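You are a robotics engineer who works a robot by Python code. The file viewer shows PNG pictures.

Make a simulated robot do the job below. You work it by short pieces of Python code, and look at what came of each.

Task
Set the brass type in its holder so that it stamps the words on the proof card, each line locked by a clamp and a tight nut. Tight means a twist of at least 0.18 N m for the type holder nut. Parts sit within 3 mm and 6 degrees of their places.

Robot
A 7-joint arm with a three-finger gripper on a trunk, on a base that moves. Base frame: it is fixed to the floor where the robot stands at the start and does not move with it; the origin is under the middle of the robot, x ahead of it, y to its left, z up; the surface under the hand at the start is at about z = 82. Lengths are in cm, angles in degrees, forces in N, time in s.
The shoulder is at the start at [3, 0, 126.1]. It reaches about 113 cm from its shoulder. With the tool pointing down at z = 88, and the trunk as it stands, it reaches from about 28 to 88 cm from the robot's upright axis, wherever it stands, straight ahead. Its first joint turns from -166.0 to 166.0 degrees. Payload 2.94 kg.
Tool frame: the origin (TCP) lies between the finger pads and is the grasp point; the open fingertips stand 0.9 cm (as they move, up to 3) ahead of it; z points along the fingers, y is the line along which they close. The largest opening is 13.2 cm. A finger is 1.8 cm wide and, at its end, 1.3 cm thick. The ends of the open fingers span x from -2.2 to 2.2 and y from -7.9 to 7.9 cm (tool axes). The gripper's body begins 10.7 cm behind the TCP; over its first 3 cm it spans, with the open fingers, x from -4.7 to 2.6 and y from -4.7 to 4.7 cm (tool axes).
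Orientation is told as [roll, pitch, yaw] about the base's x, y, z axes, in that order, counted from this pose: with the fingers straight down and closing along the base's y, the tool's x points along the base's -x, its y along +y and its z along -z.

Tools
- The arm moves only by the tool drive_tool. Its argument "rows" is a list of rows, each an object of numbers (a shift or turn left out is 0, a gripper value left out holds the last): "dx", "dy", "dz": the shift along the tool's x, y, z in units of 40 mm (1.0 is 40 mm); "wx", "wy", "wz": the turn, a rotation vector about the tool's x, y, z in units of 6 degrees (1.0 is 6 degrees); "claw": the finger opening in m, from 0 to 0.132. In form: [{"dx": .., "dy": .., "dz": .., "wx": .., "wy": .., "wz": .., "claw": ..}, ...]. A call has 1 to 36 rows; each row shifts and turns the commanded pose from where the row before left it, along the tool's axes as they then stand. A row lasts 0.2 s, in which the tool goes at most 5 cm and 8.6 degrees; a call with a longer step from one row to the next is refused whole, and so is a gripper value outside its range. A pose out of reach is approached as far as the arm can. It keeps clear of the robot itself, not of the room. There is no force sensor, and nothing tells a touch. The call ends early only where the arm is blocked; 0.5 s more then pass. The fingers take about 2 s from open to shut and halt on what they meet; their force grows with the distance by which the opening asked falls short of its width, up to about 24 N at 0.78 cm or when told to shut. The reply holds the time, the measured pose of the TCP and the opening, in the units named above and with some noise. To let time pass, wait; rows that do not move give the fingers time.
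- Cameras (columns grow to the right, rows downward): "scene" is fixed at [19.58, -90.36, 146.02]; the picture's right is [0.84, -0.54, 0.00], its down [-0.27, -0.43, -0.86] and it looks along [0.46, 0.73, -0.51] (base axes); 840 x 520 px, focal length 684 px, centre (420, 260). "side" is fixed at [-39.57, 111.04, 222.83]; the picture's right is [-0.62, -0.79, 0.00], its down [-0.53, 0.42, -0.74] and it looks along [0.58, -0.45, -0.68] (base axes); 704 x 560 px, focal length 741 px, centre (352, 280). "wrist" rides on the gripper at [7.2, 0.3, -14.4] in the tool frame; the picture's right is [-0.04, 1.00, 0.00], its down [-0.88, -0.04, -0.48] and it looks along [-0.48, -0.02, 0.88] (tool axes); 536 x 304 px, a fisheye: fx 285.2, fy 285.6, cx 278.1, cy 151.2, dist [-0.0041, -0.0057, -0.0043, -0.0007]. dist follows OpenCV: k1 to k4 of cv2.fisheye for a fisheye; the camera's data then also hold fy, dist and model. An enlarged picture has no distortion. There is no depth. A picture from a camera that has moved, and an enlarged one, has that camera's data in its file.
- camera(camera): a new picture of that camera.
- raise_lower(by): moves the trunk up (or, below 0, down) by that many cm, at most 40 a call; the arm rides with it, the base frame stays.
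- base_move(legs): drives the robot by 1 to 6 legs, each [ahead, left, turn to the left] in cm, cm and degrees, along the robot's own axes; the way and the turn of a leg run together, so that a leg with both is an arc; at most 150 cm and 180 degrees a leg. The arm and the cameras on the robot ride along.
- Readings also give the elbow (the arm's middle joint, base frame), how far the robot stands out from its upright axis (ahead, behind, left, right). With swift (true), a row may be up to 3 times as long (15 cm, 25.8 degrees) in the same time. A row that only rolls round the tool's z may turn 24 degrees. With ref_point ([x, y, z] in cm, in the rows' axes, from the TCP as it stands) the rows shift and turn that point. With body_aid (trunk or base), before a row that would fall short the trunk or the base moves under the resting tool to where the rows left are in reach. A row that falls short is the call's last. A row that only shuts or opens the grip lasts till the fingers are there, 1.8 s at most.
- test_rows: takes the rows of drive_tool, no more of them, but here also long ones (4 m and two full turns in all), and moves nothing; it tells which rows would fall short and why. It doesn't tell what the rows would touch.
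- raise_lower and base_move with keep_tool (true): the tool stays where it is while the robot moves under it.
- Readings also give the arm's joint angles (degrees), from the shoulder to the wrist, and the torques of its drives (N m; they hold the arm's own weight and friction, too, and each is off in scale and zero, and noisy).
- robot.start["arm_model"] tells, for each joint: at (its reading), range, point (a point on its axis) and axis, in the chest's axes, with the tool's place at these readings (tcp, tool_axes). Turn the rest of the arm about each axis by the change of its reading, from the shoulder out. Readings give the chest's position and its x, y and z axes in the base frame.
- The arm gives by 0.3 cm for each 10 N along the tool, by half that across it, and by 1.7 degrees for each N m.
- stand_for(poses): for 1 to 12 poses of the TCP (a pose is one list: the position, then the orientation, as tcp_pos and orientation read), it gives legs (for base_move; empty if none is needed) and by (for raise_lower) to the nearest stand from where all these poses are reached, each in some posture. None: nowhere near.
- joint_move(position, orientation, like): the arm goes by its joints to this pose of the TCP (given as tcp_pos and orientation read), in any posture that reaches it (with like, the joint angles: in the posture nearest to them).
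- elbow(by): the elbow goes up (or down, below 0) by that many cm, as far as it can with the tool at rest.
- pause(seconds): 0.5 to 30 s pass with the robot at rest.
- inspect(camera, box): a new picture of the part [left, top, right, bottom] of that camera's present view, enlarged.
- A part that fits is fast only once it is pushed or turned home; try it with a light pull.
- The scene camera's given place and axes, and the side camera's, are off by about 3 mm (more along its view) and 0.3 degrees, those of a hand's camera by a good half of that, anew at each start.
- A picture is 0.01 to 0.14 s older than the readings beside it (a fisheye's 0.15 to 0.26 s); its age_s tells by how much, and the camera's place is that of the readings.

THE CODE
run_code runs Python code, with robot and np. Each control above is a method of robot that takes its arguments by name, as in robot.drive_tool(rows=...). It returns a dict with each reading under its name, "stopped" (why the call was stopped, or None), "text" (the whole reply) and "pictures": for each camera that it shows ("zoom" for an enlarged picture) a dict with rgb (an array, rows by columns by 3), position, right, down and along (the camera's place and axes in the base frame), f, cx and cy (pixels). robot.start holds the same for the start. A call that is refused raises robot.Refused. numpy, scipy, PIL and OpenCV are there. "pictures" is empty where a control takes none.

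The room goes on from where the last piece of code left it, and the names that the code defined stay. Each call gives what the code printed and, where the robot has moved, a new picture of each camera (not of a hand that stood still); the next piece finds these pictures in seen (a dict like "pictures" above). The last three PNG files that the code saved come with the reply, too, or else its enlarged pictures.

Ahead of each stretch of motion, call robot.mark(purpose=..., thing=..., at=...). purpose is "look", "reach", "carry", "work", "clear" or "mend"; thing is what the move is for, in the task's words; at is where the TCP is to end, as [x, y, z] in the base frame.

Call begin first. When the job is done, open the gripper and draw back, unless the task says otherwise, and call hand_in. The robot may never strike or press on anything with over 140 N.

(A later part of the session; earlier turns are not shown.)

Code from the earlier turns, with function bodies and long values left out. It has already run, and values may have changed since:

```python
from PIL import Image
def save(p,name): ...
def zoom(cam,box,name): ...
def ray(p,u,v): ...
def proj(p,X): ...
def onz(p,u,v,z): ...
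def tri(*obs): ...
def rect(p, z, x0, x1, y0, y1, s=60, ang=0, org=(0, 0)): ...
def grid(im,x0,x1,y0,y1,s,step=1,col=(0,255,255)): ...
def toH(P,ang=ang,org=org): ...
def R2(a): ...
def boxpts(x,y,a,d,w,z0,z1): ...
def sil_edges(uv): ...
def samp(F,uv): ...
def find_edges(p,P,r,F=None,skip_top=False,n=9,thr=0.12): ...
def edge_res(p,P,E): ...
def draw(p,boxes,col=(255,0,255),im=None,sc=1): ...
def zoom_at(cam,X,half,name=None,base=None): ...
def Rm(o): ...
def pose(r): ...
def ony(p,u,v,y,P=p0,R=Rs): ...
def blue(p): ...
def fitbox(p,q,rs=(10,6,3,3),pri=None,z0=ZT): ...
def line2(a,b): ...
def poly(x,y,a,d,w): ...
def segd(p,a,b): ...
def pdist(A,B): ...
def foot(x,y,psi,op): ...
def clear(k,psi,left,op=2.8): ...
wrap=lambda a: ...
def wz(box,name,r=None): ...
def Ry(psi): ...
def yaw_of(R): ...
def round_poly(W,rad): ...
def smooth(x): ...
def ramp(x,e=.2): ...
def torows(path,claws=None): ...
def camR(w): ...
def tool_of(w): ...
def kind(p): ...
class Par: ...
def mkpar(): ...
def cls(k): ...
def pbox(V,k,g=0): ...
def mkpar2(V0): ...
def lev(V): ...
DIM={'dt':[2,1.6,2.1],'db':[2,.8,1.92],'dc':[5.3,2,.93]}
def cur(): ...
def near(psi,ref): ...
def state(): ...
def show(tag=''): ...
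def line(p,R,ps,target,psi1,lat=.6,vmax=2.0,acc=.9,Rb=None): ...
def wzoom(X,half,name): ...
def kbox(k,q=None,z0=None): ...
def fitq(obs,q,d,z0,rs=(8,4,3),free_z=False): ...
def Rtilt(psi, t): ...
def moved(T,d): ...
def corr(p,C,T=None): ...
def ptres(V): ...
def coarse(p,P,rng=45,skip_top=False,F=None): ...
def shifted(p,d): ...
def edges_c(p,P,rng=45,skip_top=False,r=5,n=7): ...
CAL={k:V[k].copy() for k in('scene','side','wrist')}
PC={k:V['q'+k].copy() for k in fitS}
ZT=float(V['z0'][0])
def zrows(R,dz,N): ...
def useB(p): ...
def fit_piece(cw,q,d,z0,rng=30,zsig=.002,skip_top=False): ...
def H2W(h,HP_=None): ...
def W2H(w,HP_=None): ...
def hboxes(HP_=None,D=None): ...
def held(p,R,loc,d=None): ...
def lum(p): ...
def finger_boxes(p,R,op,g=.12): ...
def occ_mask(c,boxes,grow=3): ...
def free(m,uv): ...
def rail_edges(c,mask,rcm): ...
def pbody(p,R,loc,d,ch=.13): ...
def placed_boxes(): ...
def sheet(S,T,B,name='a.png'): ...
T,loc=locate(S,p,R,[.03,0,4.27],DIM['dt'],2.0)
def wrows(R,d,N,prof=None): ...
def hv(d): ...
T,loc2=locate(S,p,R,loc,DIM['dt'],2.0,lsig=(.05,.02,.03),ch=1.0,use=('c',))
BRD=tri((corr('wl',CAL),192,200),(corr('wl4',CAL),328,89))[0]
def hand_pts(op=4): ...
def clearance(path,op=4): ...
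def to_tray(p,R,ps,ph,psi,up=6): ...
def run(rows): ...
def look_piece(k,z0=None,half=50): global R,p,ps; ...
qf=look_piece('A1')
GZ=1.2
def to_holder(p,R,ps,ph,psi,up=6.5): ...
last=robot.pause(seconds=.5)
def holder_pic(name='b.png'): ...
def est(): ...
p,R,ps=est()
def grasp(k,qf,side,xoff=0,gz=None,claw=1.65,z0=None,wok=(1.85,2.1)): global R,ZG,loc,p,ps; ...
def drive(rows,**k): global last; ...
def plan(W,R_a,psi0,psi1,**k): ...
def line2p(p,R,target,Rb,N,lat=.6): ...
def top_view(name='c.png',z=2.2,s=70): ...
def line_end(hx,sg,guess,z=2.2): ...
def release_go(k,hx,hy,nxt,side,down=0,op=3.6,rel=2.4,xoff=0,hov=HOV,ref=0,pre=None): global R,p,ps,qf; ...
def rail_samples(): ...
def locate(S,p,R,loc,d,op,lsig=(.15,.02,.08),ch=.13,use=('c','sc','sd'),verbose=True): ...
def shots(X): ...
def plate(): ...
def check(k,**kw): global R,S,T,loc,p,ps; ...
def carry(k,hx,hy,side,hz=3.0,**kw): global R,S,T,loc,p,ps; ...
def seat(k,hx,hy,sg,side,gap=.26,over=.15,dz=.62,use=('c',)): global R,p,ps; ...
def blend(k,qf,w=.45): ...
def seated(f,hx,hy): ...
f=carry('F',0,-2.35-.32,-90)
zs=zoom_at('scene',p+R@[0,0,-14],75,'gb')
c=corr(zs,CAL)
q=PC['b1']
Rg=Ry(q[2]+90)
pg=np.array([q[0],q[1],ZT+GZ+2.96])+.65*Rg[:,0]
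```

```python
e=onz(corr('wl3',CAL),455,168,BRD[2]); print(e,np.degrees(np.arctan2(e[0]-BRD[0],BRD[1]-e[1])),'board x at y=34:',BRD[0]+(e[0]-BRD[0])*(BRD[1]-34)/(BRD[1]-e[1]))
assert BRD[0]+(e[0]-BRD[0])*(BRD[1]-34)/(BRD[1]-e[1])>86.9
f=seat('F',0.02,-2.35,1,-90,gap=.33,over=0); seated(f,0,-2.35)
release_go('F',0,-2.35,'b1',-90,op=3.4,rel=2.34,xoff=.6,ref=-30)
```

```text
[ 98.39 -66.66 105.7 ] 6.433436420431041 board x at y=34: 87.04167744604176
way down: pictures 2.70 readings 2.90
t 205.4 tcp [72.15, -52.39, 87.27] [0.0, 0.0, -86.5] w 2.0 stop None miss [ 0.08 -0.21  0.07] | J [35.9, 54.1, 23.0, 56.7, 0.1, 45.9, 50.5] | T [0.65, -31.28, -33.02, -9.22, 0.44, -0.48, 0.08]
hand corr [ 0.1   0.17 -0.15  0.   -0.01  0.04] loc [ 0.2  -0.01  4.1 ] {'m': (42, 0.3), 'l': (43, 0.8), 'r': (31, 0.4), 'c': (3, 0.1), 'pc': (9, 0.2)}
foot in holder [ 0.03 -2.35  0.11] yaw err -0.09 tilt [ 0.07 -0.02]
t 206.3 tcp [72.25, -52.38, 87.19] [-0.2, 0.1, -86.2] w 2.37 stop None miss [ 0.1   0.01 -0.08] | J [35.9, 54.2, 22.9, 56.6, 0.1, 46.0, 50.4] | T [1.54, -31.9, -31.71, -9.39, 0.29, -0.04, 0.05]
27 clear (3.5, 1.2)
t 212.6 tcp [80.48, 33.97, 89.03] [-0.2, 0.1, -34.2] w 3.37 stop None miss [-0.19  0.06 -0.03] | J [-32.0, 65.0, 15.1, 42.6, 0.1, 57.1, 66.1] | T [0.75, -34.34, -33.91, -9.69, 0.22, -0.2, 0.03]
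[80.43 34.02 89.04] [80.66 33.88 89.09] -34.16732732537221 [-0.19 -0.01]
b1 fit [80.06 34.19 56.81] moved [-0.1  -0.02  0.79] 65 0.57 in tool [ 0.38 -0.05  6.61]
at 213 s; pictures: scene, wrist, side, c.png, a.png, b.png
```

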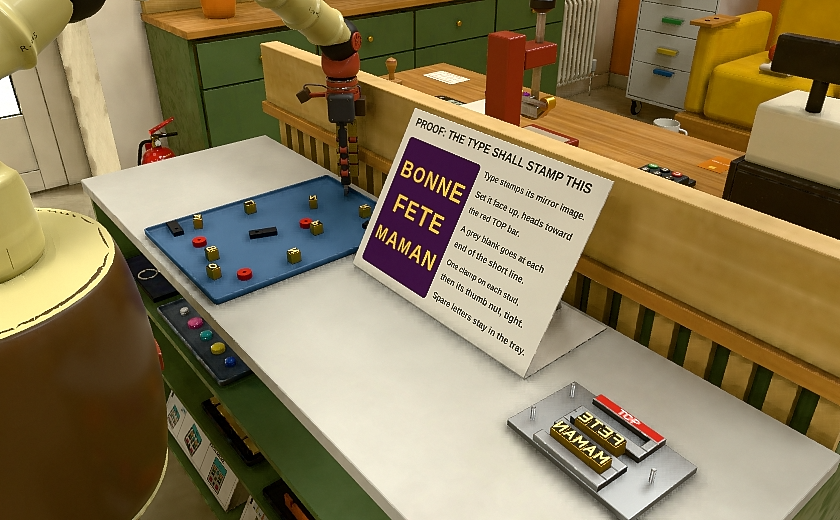

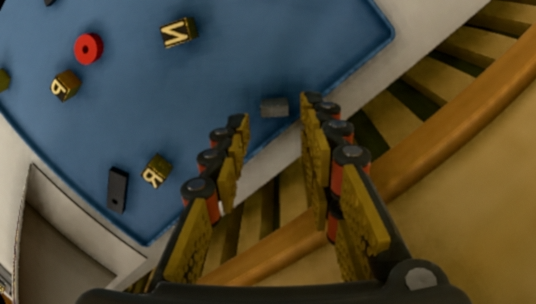

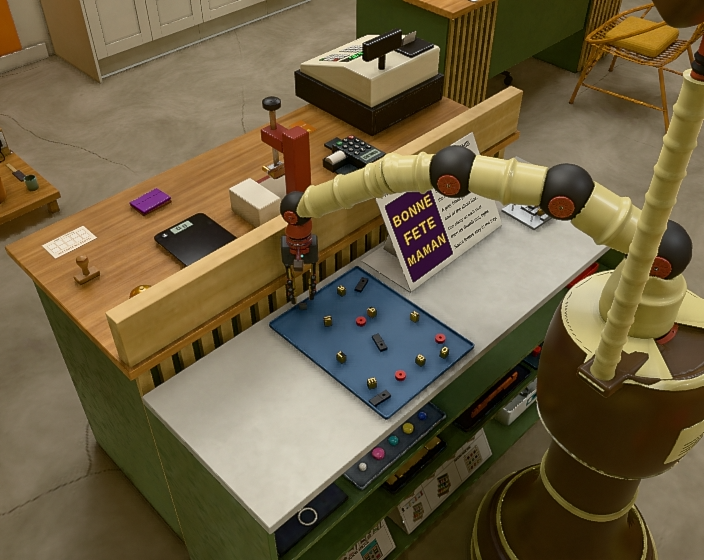

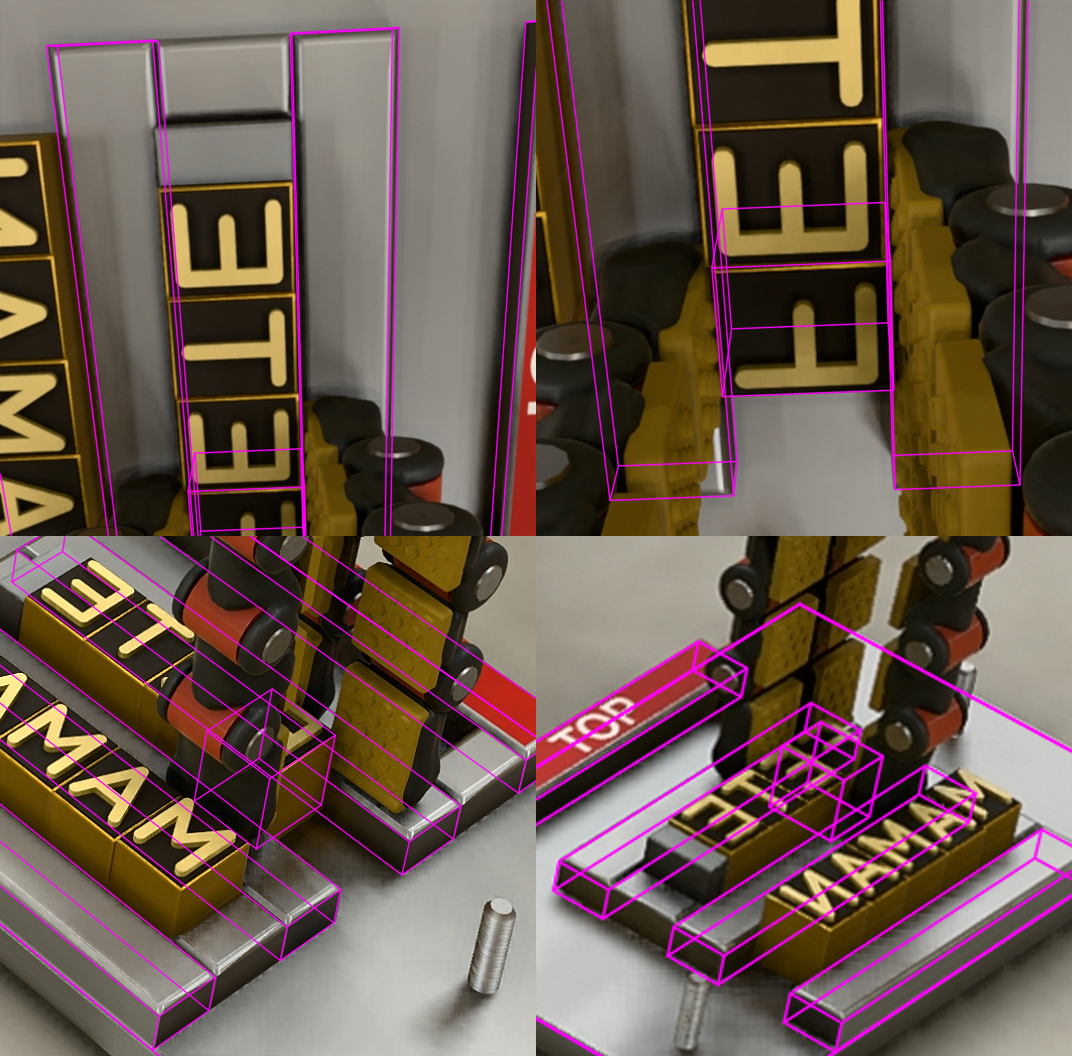

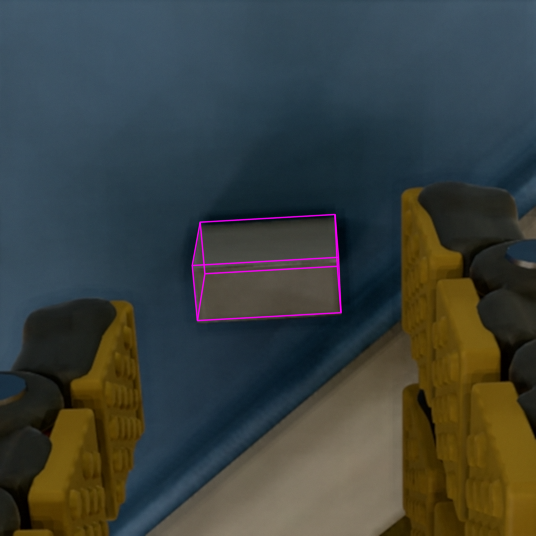

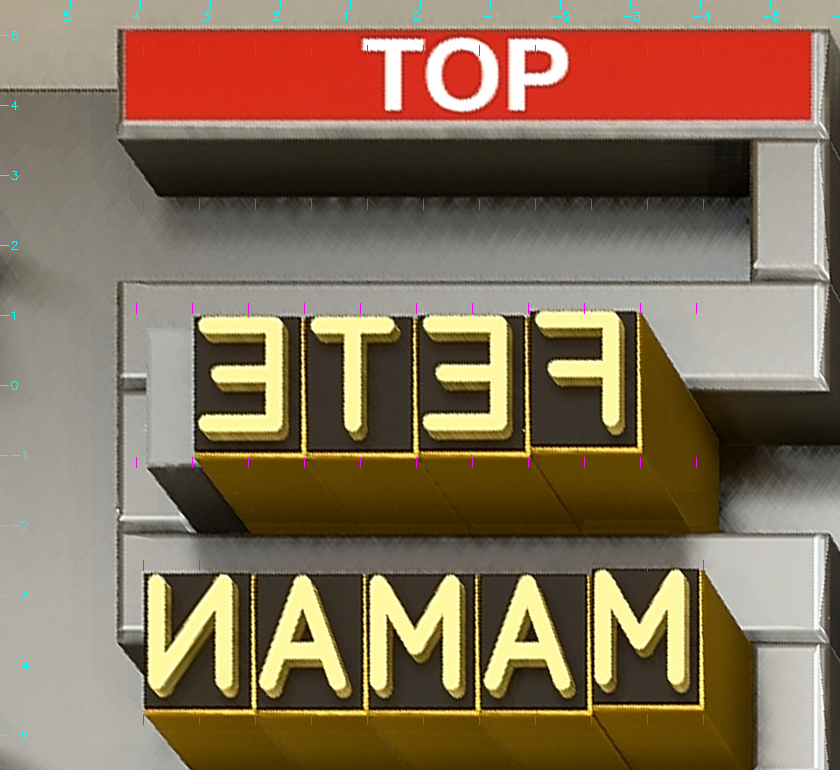

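```python
grasp('b1',blend('b1',qf),-90,xoff=.62,claw=1.68)
f=carry('b1',0,-3.55-.32,-90,lsig=(.04,.02,.03),use=())
```

```text
t 214.0 tcp [80.69, 33.79, 86.5] [-0.3, 0.2, -33.2] w 3.37 stop None miss [ 0.   -0.02 -0.08] | J [-31.8, 67.8, 14.7, 40.8, 0.0, 56.6, 65.0] | T [0.91, -35.36, -34.12, -9.62, 0.15, -0.33, 0.12]
at [80.68 33.73 86.55] aim [80.64 33.87 86.59]
b1 fit [80.05 34.33 57.25] moved [-0.07  0.13  0.44] 66 0.54 in tool [0.85 0.18 4.12]
t 215.5 tcp [80.62, 33.66, 86.71] [-0.1, 0.0, -33.2] w 2.0 stop None miss [-0.07 -0.13  0.21] | J [-31.8, 67.2, 15.1, 41.3, 0.0, 56.0, 65.0] | T [1.59, -34.36, -34.43, -10.16, 0.17, -0.13, 0.1]
28 clear (3.7, 1.3)
t 222.2 tcp [72.11, -54.35, 90.07] [0.0, 0.0, -86.3] w 2.0 stop None miss [-0.09  0.19 -0.07] | J [37.2, 53.2, 22.6, 54.7, 0.2, 49.3, 49.0] | T [1.62, -31.32, -33.37, -9.5, 0.26, 0.01, 0.09]
hand corr [ 0.09 -0.13 -0.12 -0.   -0.01  0.06] loc [0.85 0.   4.19] {'m': (41, 0.4), 'l': (52, 0.6), 'r': (40, 0.5), 'c': (15, 0.2)}
foot in holder [-0.06 -3.96  2.81] yaw err 0.10 tilt [0.   0.09]
at 222 s; pictures: scene, wrist, side, a.png, b.png
```

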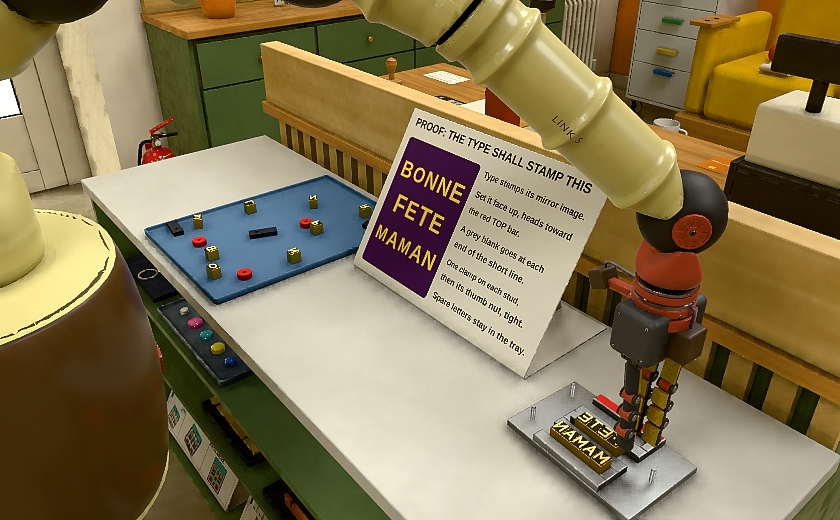

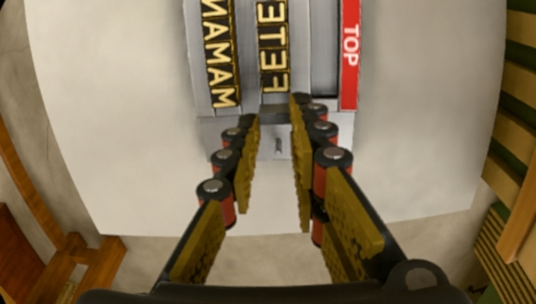

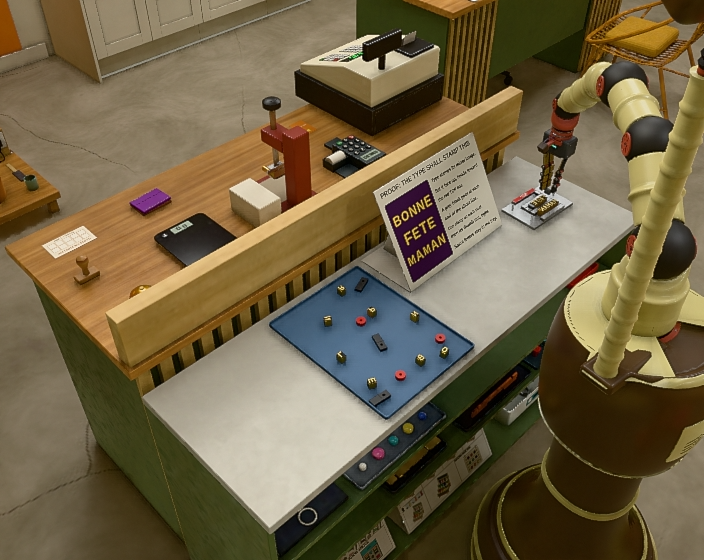

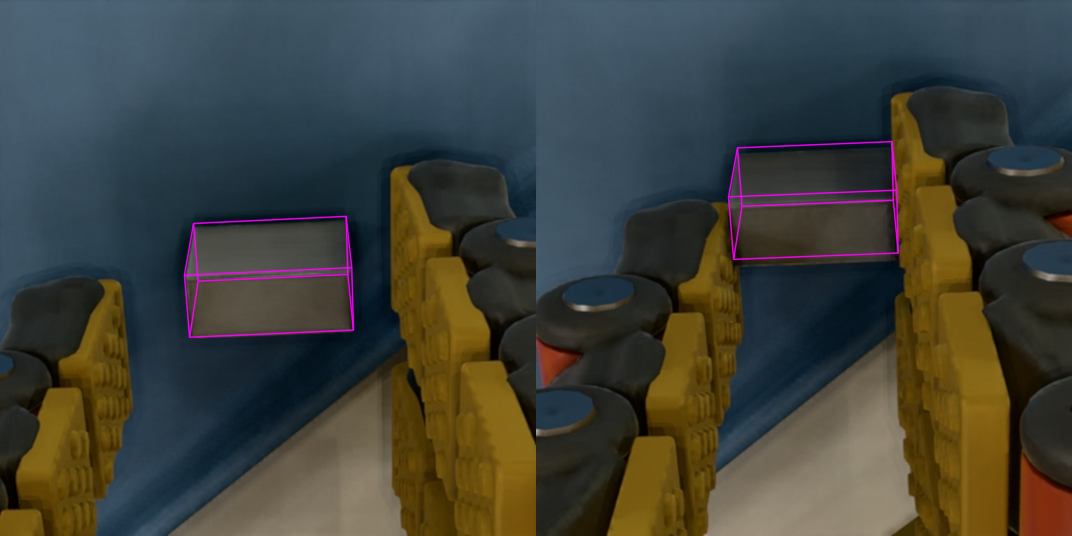

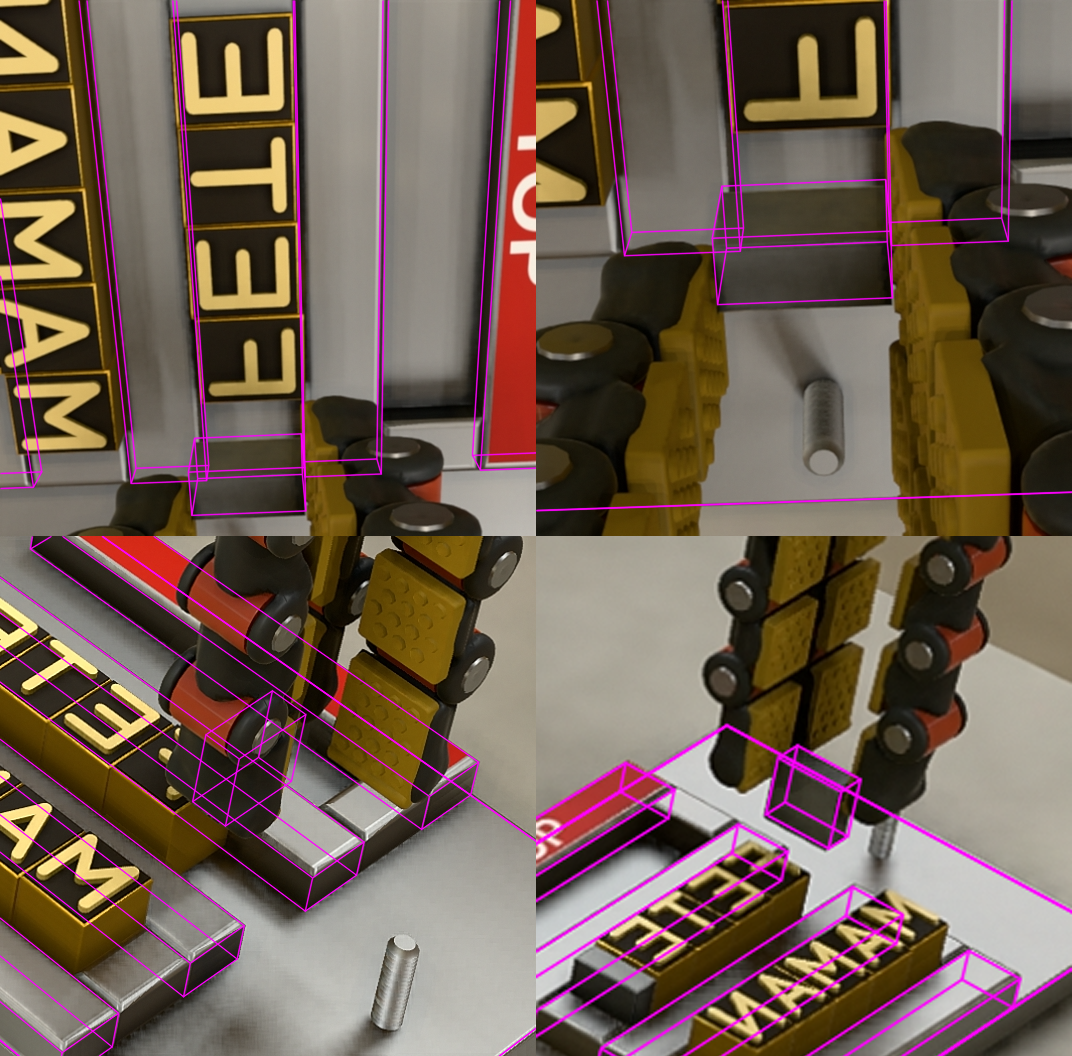

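```python
loc[0]=.78
f=seat('b1',.03,-3.55,1,-90,gap=.35,over=-.02,use=())
```

```text
way down: pictures 2.67 readings 2.81
t 224.2 tcp [72.19, -54.05, 87.3] [0.0, -0.1, -86.3] w 2.0 stop None miss [ 0.02 -0.17 -0.03] | J [36.9, 55.3, 23.0, 53.7, 0.1, 47.6, 49.4] | T [-2.29, -31.91, -32.15, -7.37, 0.92, 0.17, 0.21]
hand corr [ 0.17  0.09 -0.1   0.01 -0.01  0.05] loc [0.78 0.   4.19] {'m': (19, 0.2), 'l': (46, 0.6), 'r': (37, 0.6), 'c': (3, 0.1)}
foot in holder [ 0.05 -3.5   0.13] yaw err 0.12 tilt [0.05 0.  ]
at 224 s; pictures: scene, wrist, side, b.png
```

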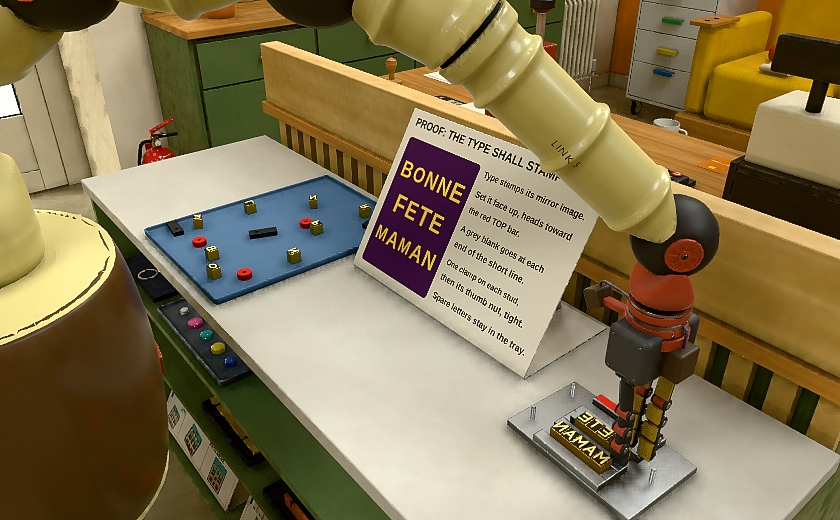

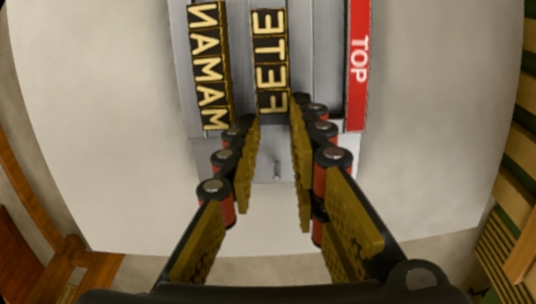

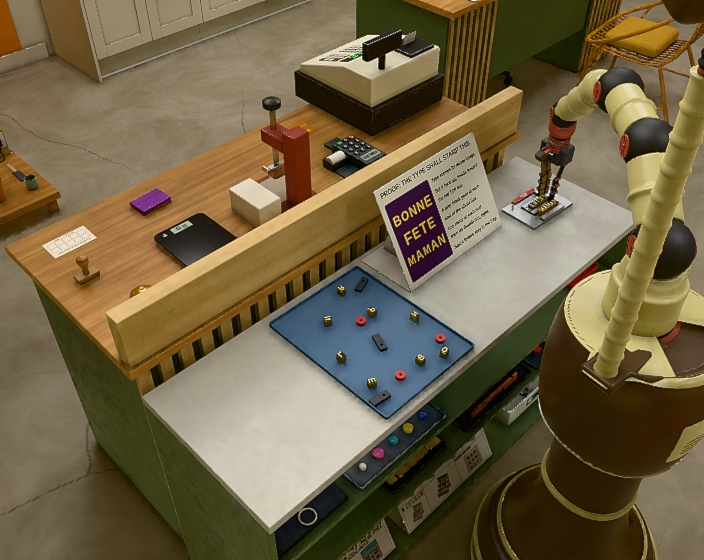

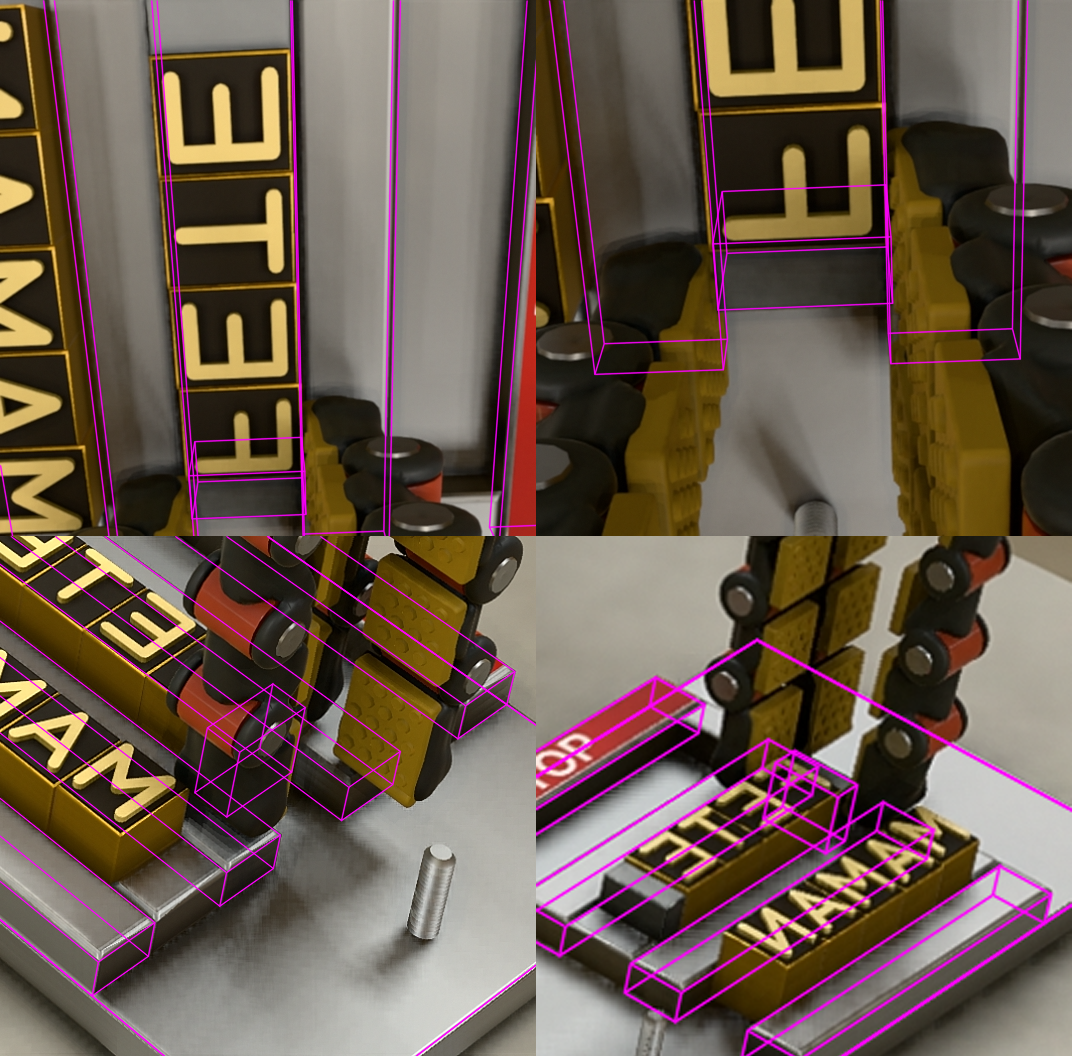

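```python
release_go('b1',0,-3.55,'B',-90,op=3.6,rel=2.36,xoff=0,ref=-80)
```

```text
t 225.2 tcp [72.24, -53.91, 87.24] [-0.1, 0.0, -86.2] w 2.35 stop None miss [ 0.05  0.14 -0.06] | J [36.8, 55.3, 23.0, 53.8, 0.1, 47.7, 49.4] | T [1.09, -32.02, -33.62, -9.25, 0.25, -0.09, 0.04]
25 clear (6.5, 19.8)
t 231.0 tcp [46.59, 22.44, 89.08] [-0.1, 0.1, -87.3] w 3.56 stop None miss [0.14 0.07 0.03] | J [-42.1, 18.1, 44.7, 98.3, 0.3, 18.6, 129.1] | T [1.55, -19.47, -24.25, -4.14, 0.18, -0.33, 0.09]
[46.57 22.45 89.12] [46.46 22.36 89.09] -87.19235335052234 [-0.    0.09]
B fit [46.42 22.34  2.91] moved [-0.04 -0.02 -0.04] 66 0.3 in tool [-0.11 -0.15  6.69]
at 231 s; pictures: scene, wrist, side, a.png, b.png
```

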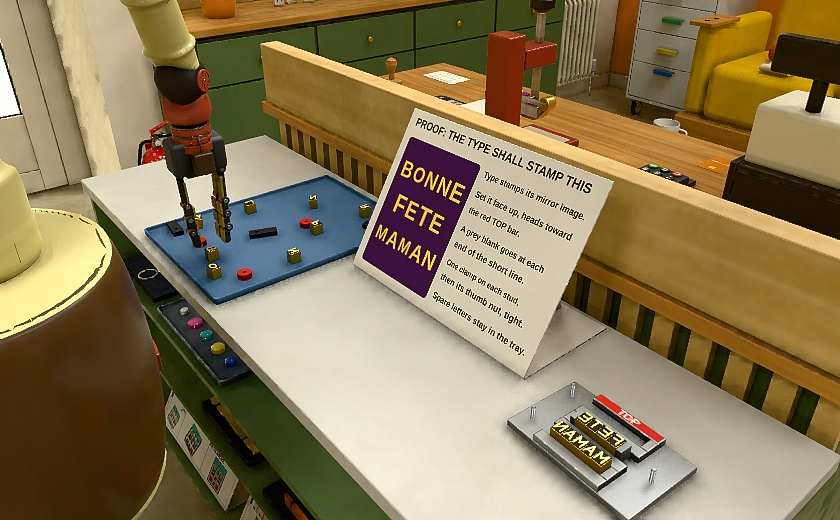

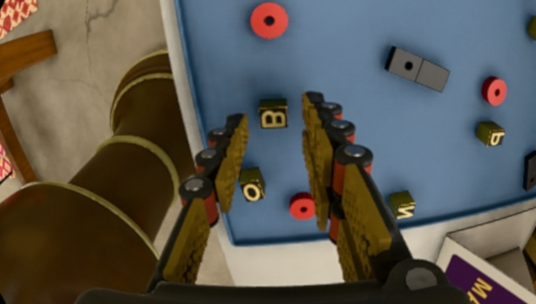

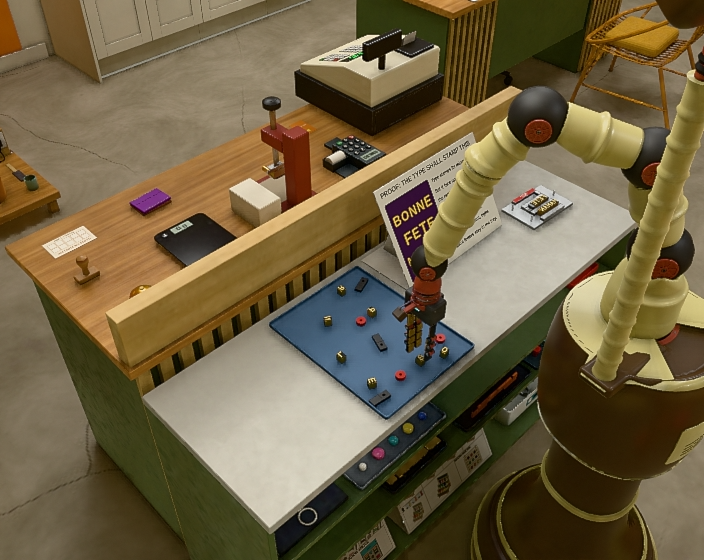

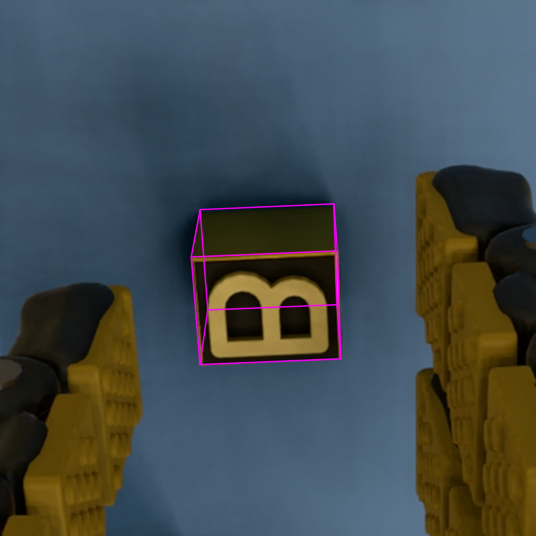

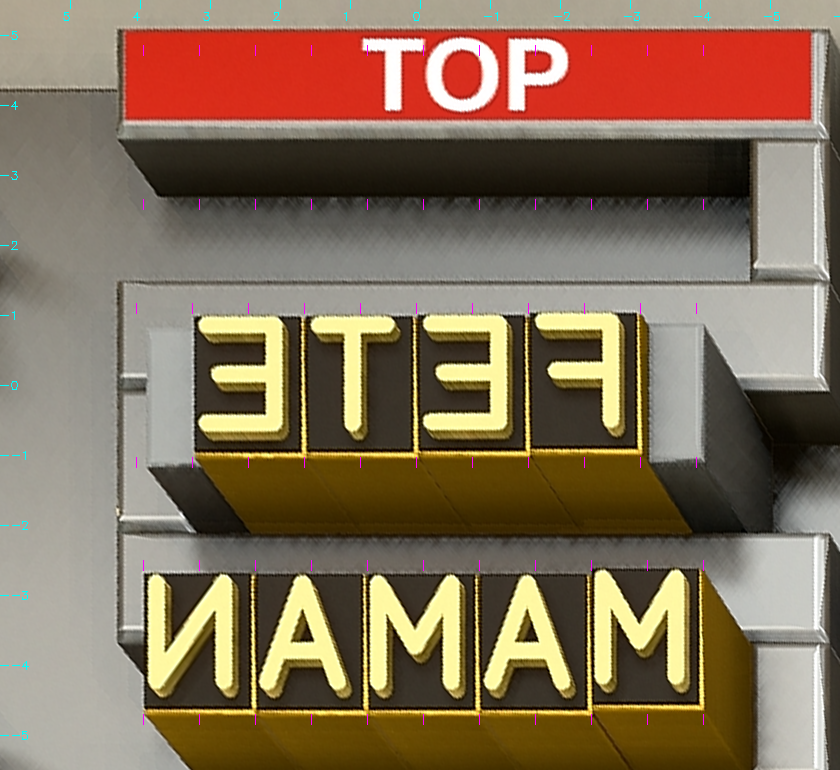

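```python
grasp('B',blend('B',qf),-90,xoff=-.03)
f=carry('B',3.68,-3.25+.26,-90)
```

```text
t 232.3 tcp [46.47, 22.39, 86.51] [-0.1, 0.1, -87.3] w 3.56 stop None miss [ 0.01  0.01 -0.04] | J [-42.2, 20.8, 45.8, 96.7, 0.2, 16.3, 129.2] | T [0.1, -20.25, -24.05, -4.23, 0.04, -0.41, 0.15]
at [46.5  22.3  86.54] aim [46.44 22.38 86.59]
B fit [46.43 22.6   3.61] moved [-0.01  0.25  0.71] 48 0.25 in tool [ 0.29 -0.05  4.12]
Traceback (most recent call last):
  File "code78", line 1, in <module>
    grasp('B',blend('B',qf),-90,xoff=-.03)
    ~~~~~^^^^^^^^^^^^^^^^^^^^^^^^^^^^^^^^^
  File "code51", line 11, in grasp
    assert abs(loc[0]-xoff)<.25 and abs(loc[1])<.45 and abs(p[2]-tgt[2])<.3, 'not closing'
           ^^^^^^^^^^^^^^^^^^^^^^^^^^^^^^^^^^^^^^^^^^^^^^^^^^^^^^^^^^^^^^^^
AssertionError: not closing
at 232 s; pictures: scene, wrist, side, a.png
```

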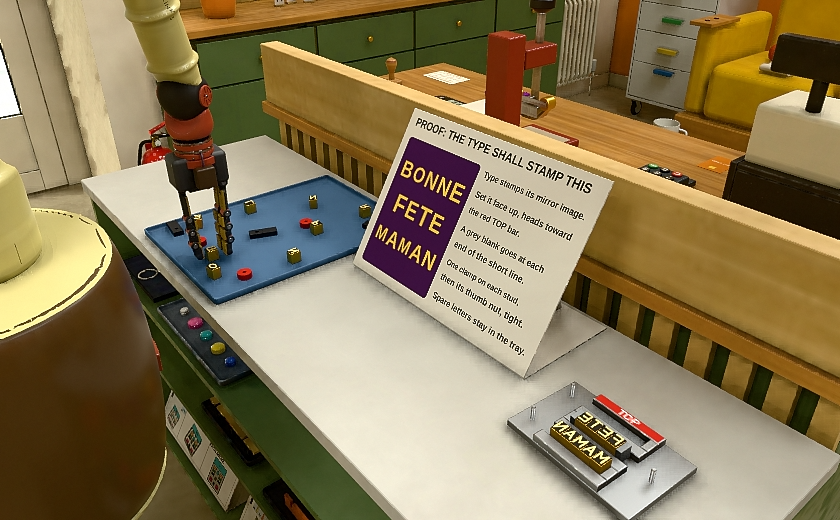

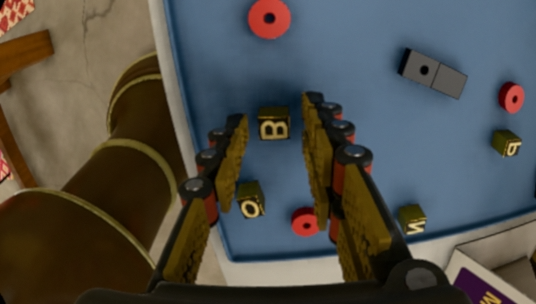

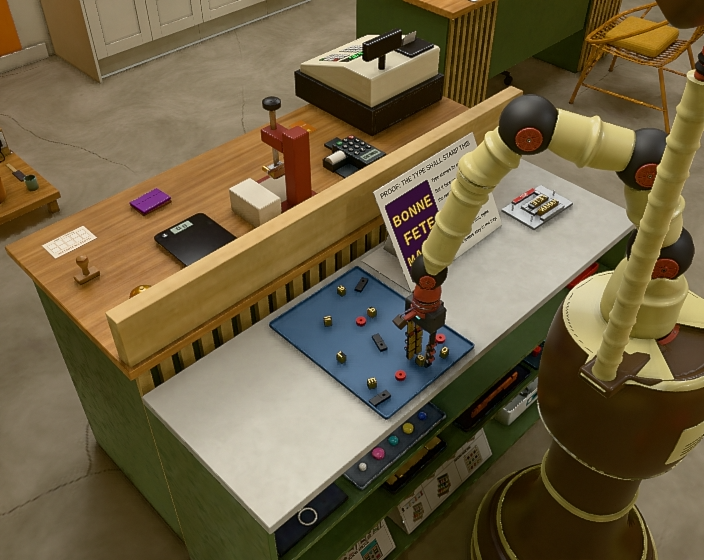

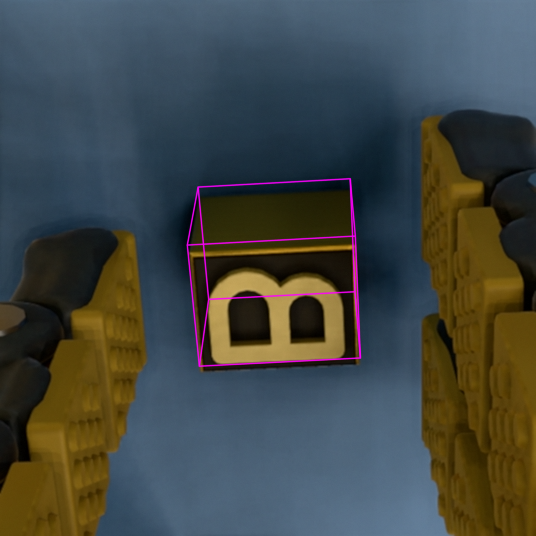

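```python
def close_on(k,x,claw=1.65,wok=(1.85,2.1),z0=None):
    global p,R,ps,loc,ZG
    z0=ZT if z0 is None else z0; za=p[2]
    drive([{'claw':claw/100}]); p,R,ps=est(); ZG=(za+p[2])/2; loc=np.array([x,0,ZG-z0])
    assert wok[0]<last['gripper_width']<wok[1], 'width'
    z=wzoom(p+R@[0,0,3],50,'t'); Image.fromarray(draw(corr(z,CAL,(p,R)),[pbody(p,R,loc,DIM[cls(k)])])).save('a.png')
close_on('B',.17)
f=carry('B',3.68,-3.25+.26,-90)
```

```text
t 233.9 tcp [46.5, 22.44, 86.54] [-0.2, 0.0, -87.3] w 1.99 stop None miss [0.03 0.05 0.03] | J [-42.2, 22.0, 43.9, 97.9, 0.2, 16.1, 129.2] | T [0.85, -20.58, -24.05, -3.66, 0.13, -0.28, 0.07]
25 clear (5.2, 16.3)
t 240.0 tcp [75.76, -52.66, 90.19] [0.1, 0.2, -86.1] w 1.99 stop None miss [-0.03 -0.04  0.18] | J [34.6, 57.0, 19.4, 51.3, 0.3, 52.1, 51.5] | T [0.48, -33.88, -34.26, -9.67, 0.28, -0.22, 0.04]
hand corr [ 0.16  0.02 -0.24 -0.   -0.    0.03] loc [ 0.07 -0.01  4.16] {'m': (39, 0.8), 'l': (76, 0.6), 'r': (2, 0.1), 'c': (10, 0.6), 'pc': (21, 0.2), 'psc': (12, 0.4), 'psd': (18, 0.9)}
foot in holder [ 3.69 -3.14  2.88] yaw err 0.25 tilt [0.06 0.26]
at 240 s; pictures: scene, wrist, side, a.png, b.png
```

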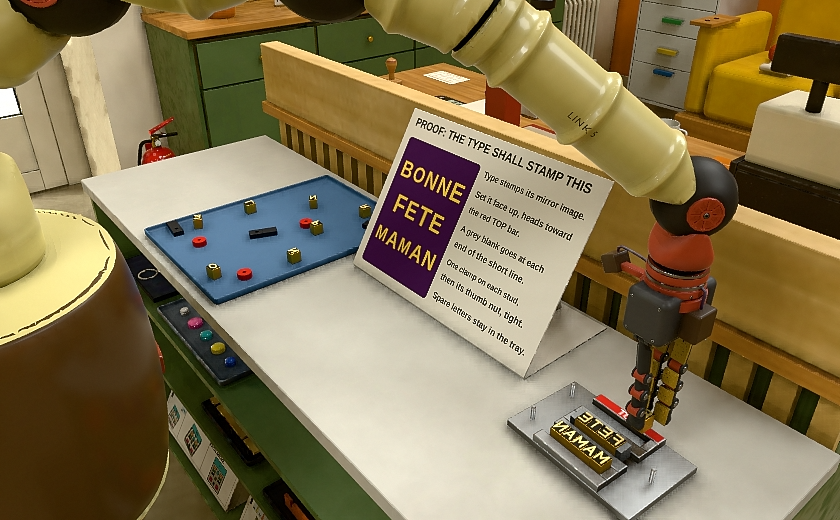

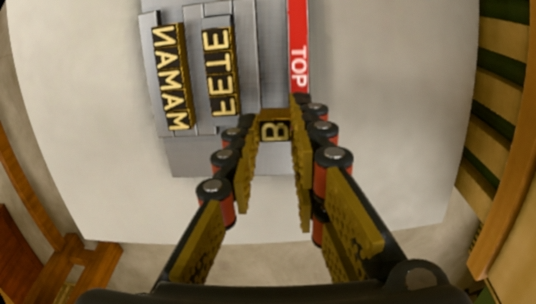

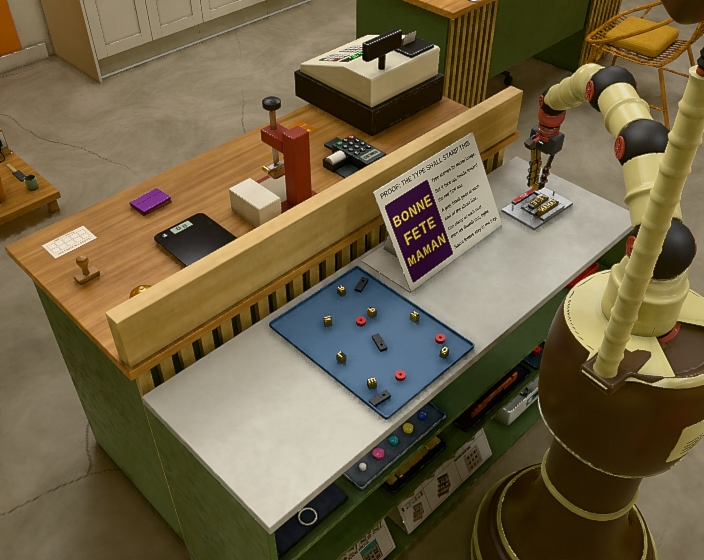

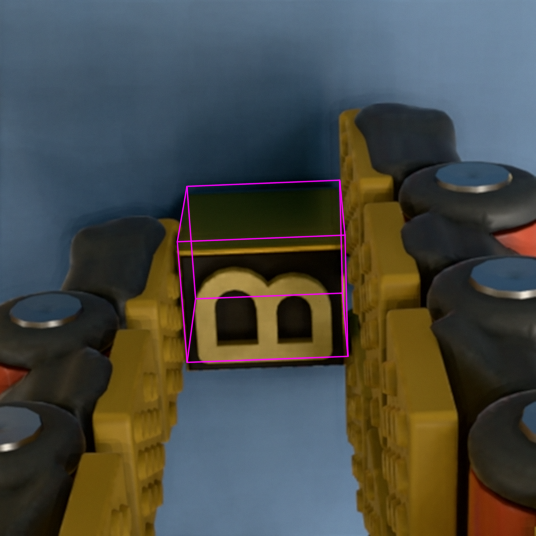

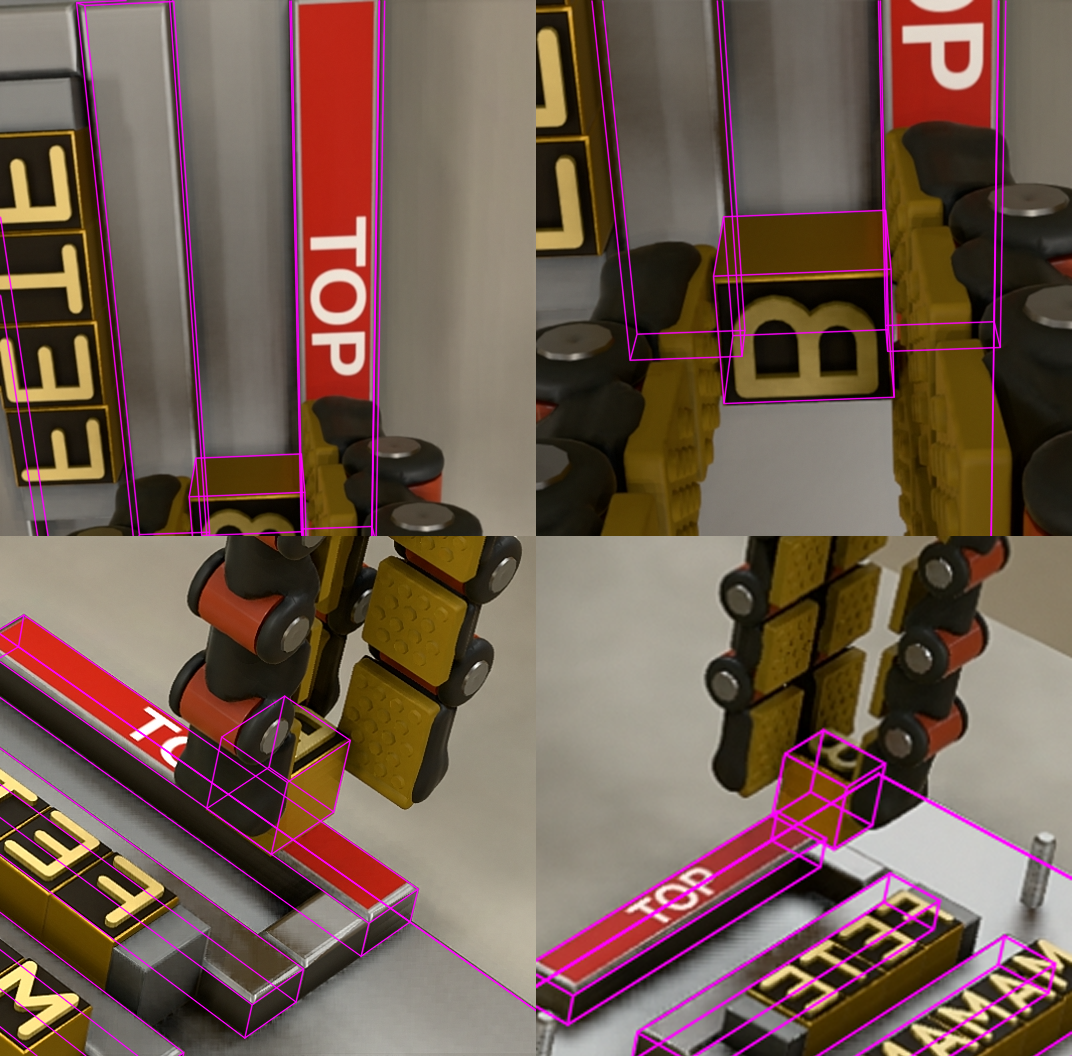

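```python
f=seat('B',3.68,-3.25,-1,-90,gap=.2,over=.15); seated(f,3.68,-3.25)
PC['O'][2]+=180
release_go('B',3.68,-3.25,'O',-90,op=3.6,rel=2.34,xoff=-.17,ref=10)
```

```text
way down: pictures 2.74 readings 3.02
t 242.1 tcp [75.82, -52.92, 87.31] [0.0, 0.4, -86.2] w 1.99 stop None miss [ 0.05 -0.01  0.02] | J [34.8, 60.1, 19.3, 49.4, 0.5, 51.2, 51.2] | T [3.67, -32.93, -33.51, -9.54, -0.57, -0.65, 0.08]
hand corr [ 0.02  0.13 -0.09 -0.   -0.01  0.04] loc [ 0.05 -0.01  4.16] {'m': (35, 0.7), 'l': (77, 0.6), 'r': (1, 0.0), 'c': (16, 0.3), 'pc': (9, 0.1)}
foot in holder [ 3.66 -3.22  0.12] yaw err 0.21 tilt [-0.02  0.45]
t 242.9 tcp [75.79, -52.98, 87.09] [0.0, -0.2, -86.3] w 2.38 stop None miss [-0.03 -0.06 -0.22] | J [34.6, 59.6, 19.7, 49.8, -0.1, 50.4, 51.7] | T [1.05, -32.97, -33.64, -9.33, 0.13, -0.21, 0.14]
24 clear (5.1, 16.2)
t 248.6 tcp [44.37, 15.76, 89.23] [0.0, 0.1, 16.9] w 3.58 stop None miss [-0.17 -0.08  0.21] | J [-37.3, 13.1, 47.1, 106.1, 0.4, 13.6, 20.1] | T [1.15, -16.98, -22.33, -2.94, 0.2, -0.25, 0.09]
[44.33 15.78 89.23] [44.52 15.88 89.09] 16.867546033485684 [-0.11  0.02]
O fit [ 44.54  15.72 105.96] moved [-0.14 -0.21 -0.71] 66 0.44 in tool [-0.19 -0.12  6.8 ]
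at 249 s; pictures: scene, wrist, side, c.png, a.png, b.png
```

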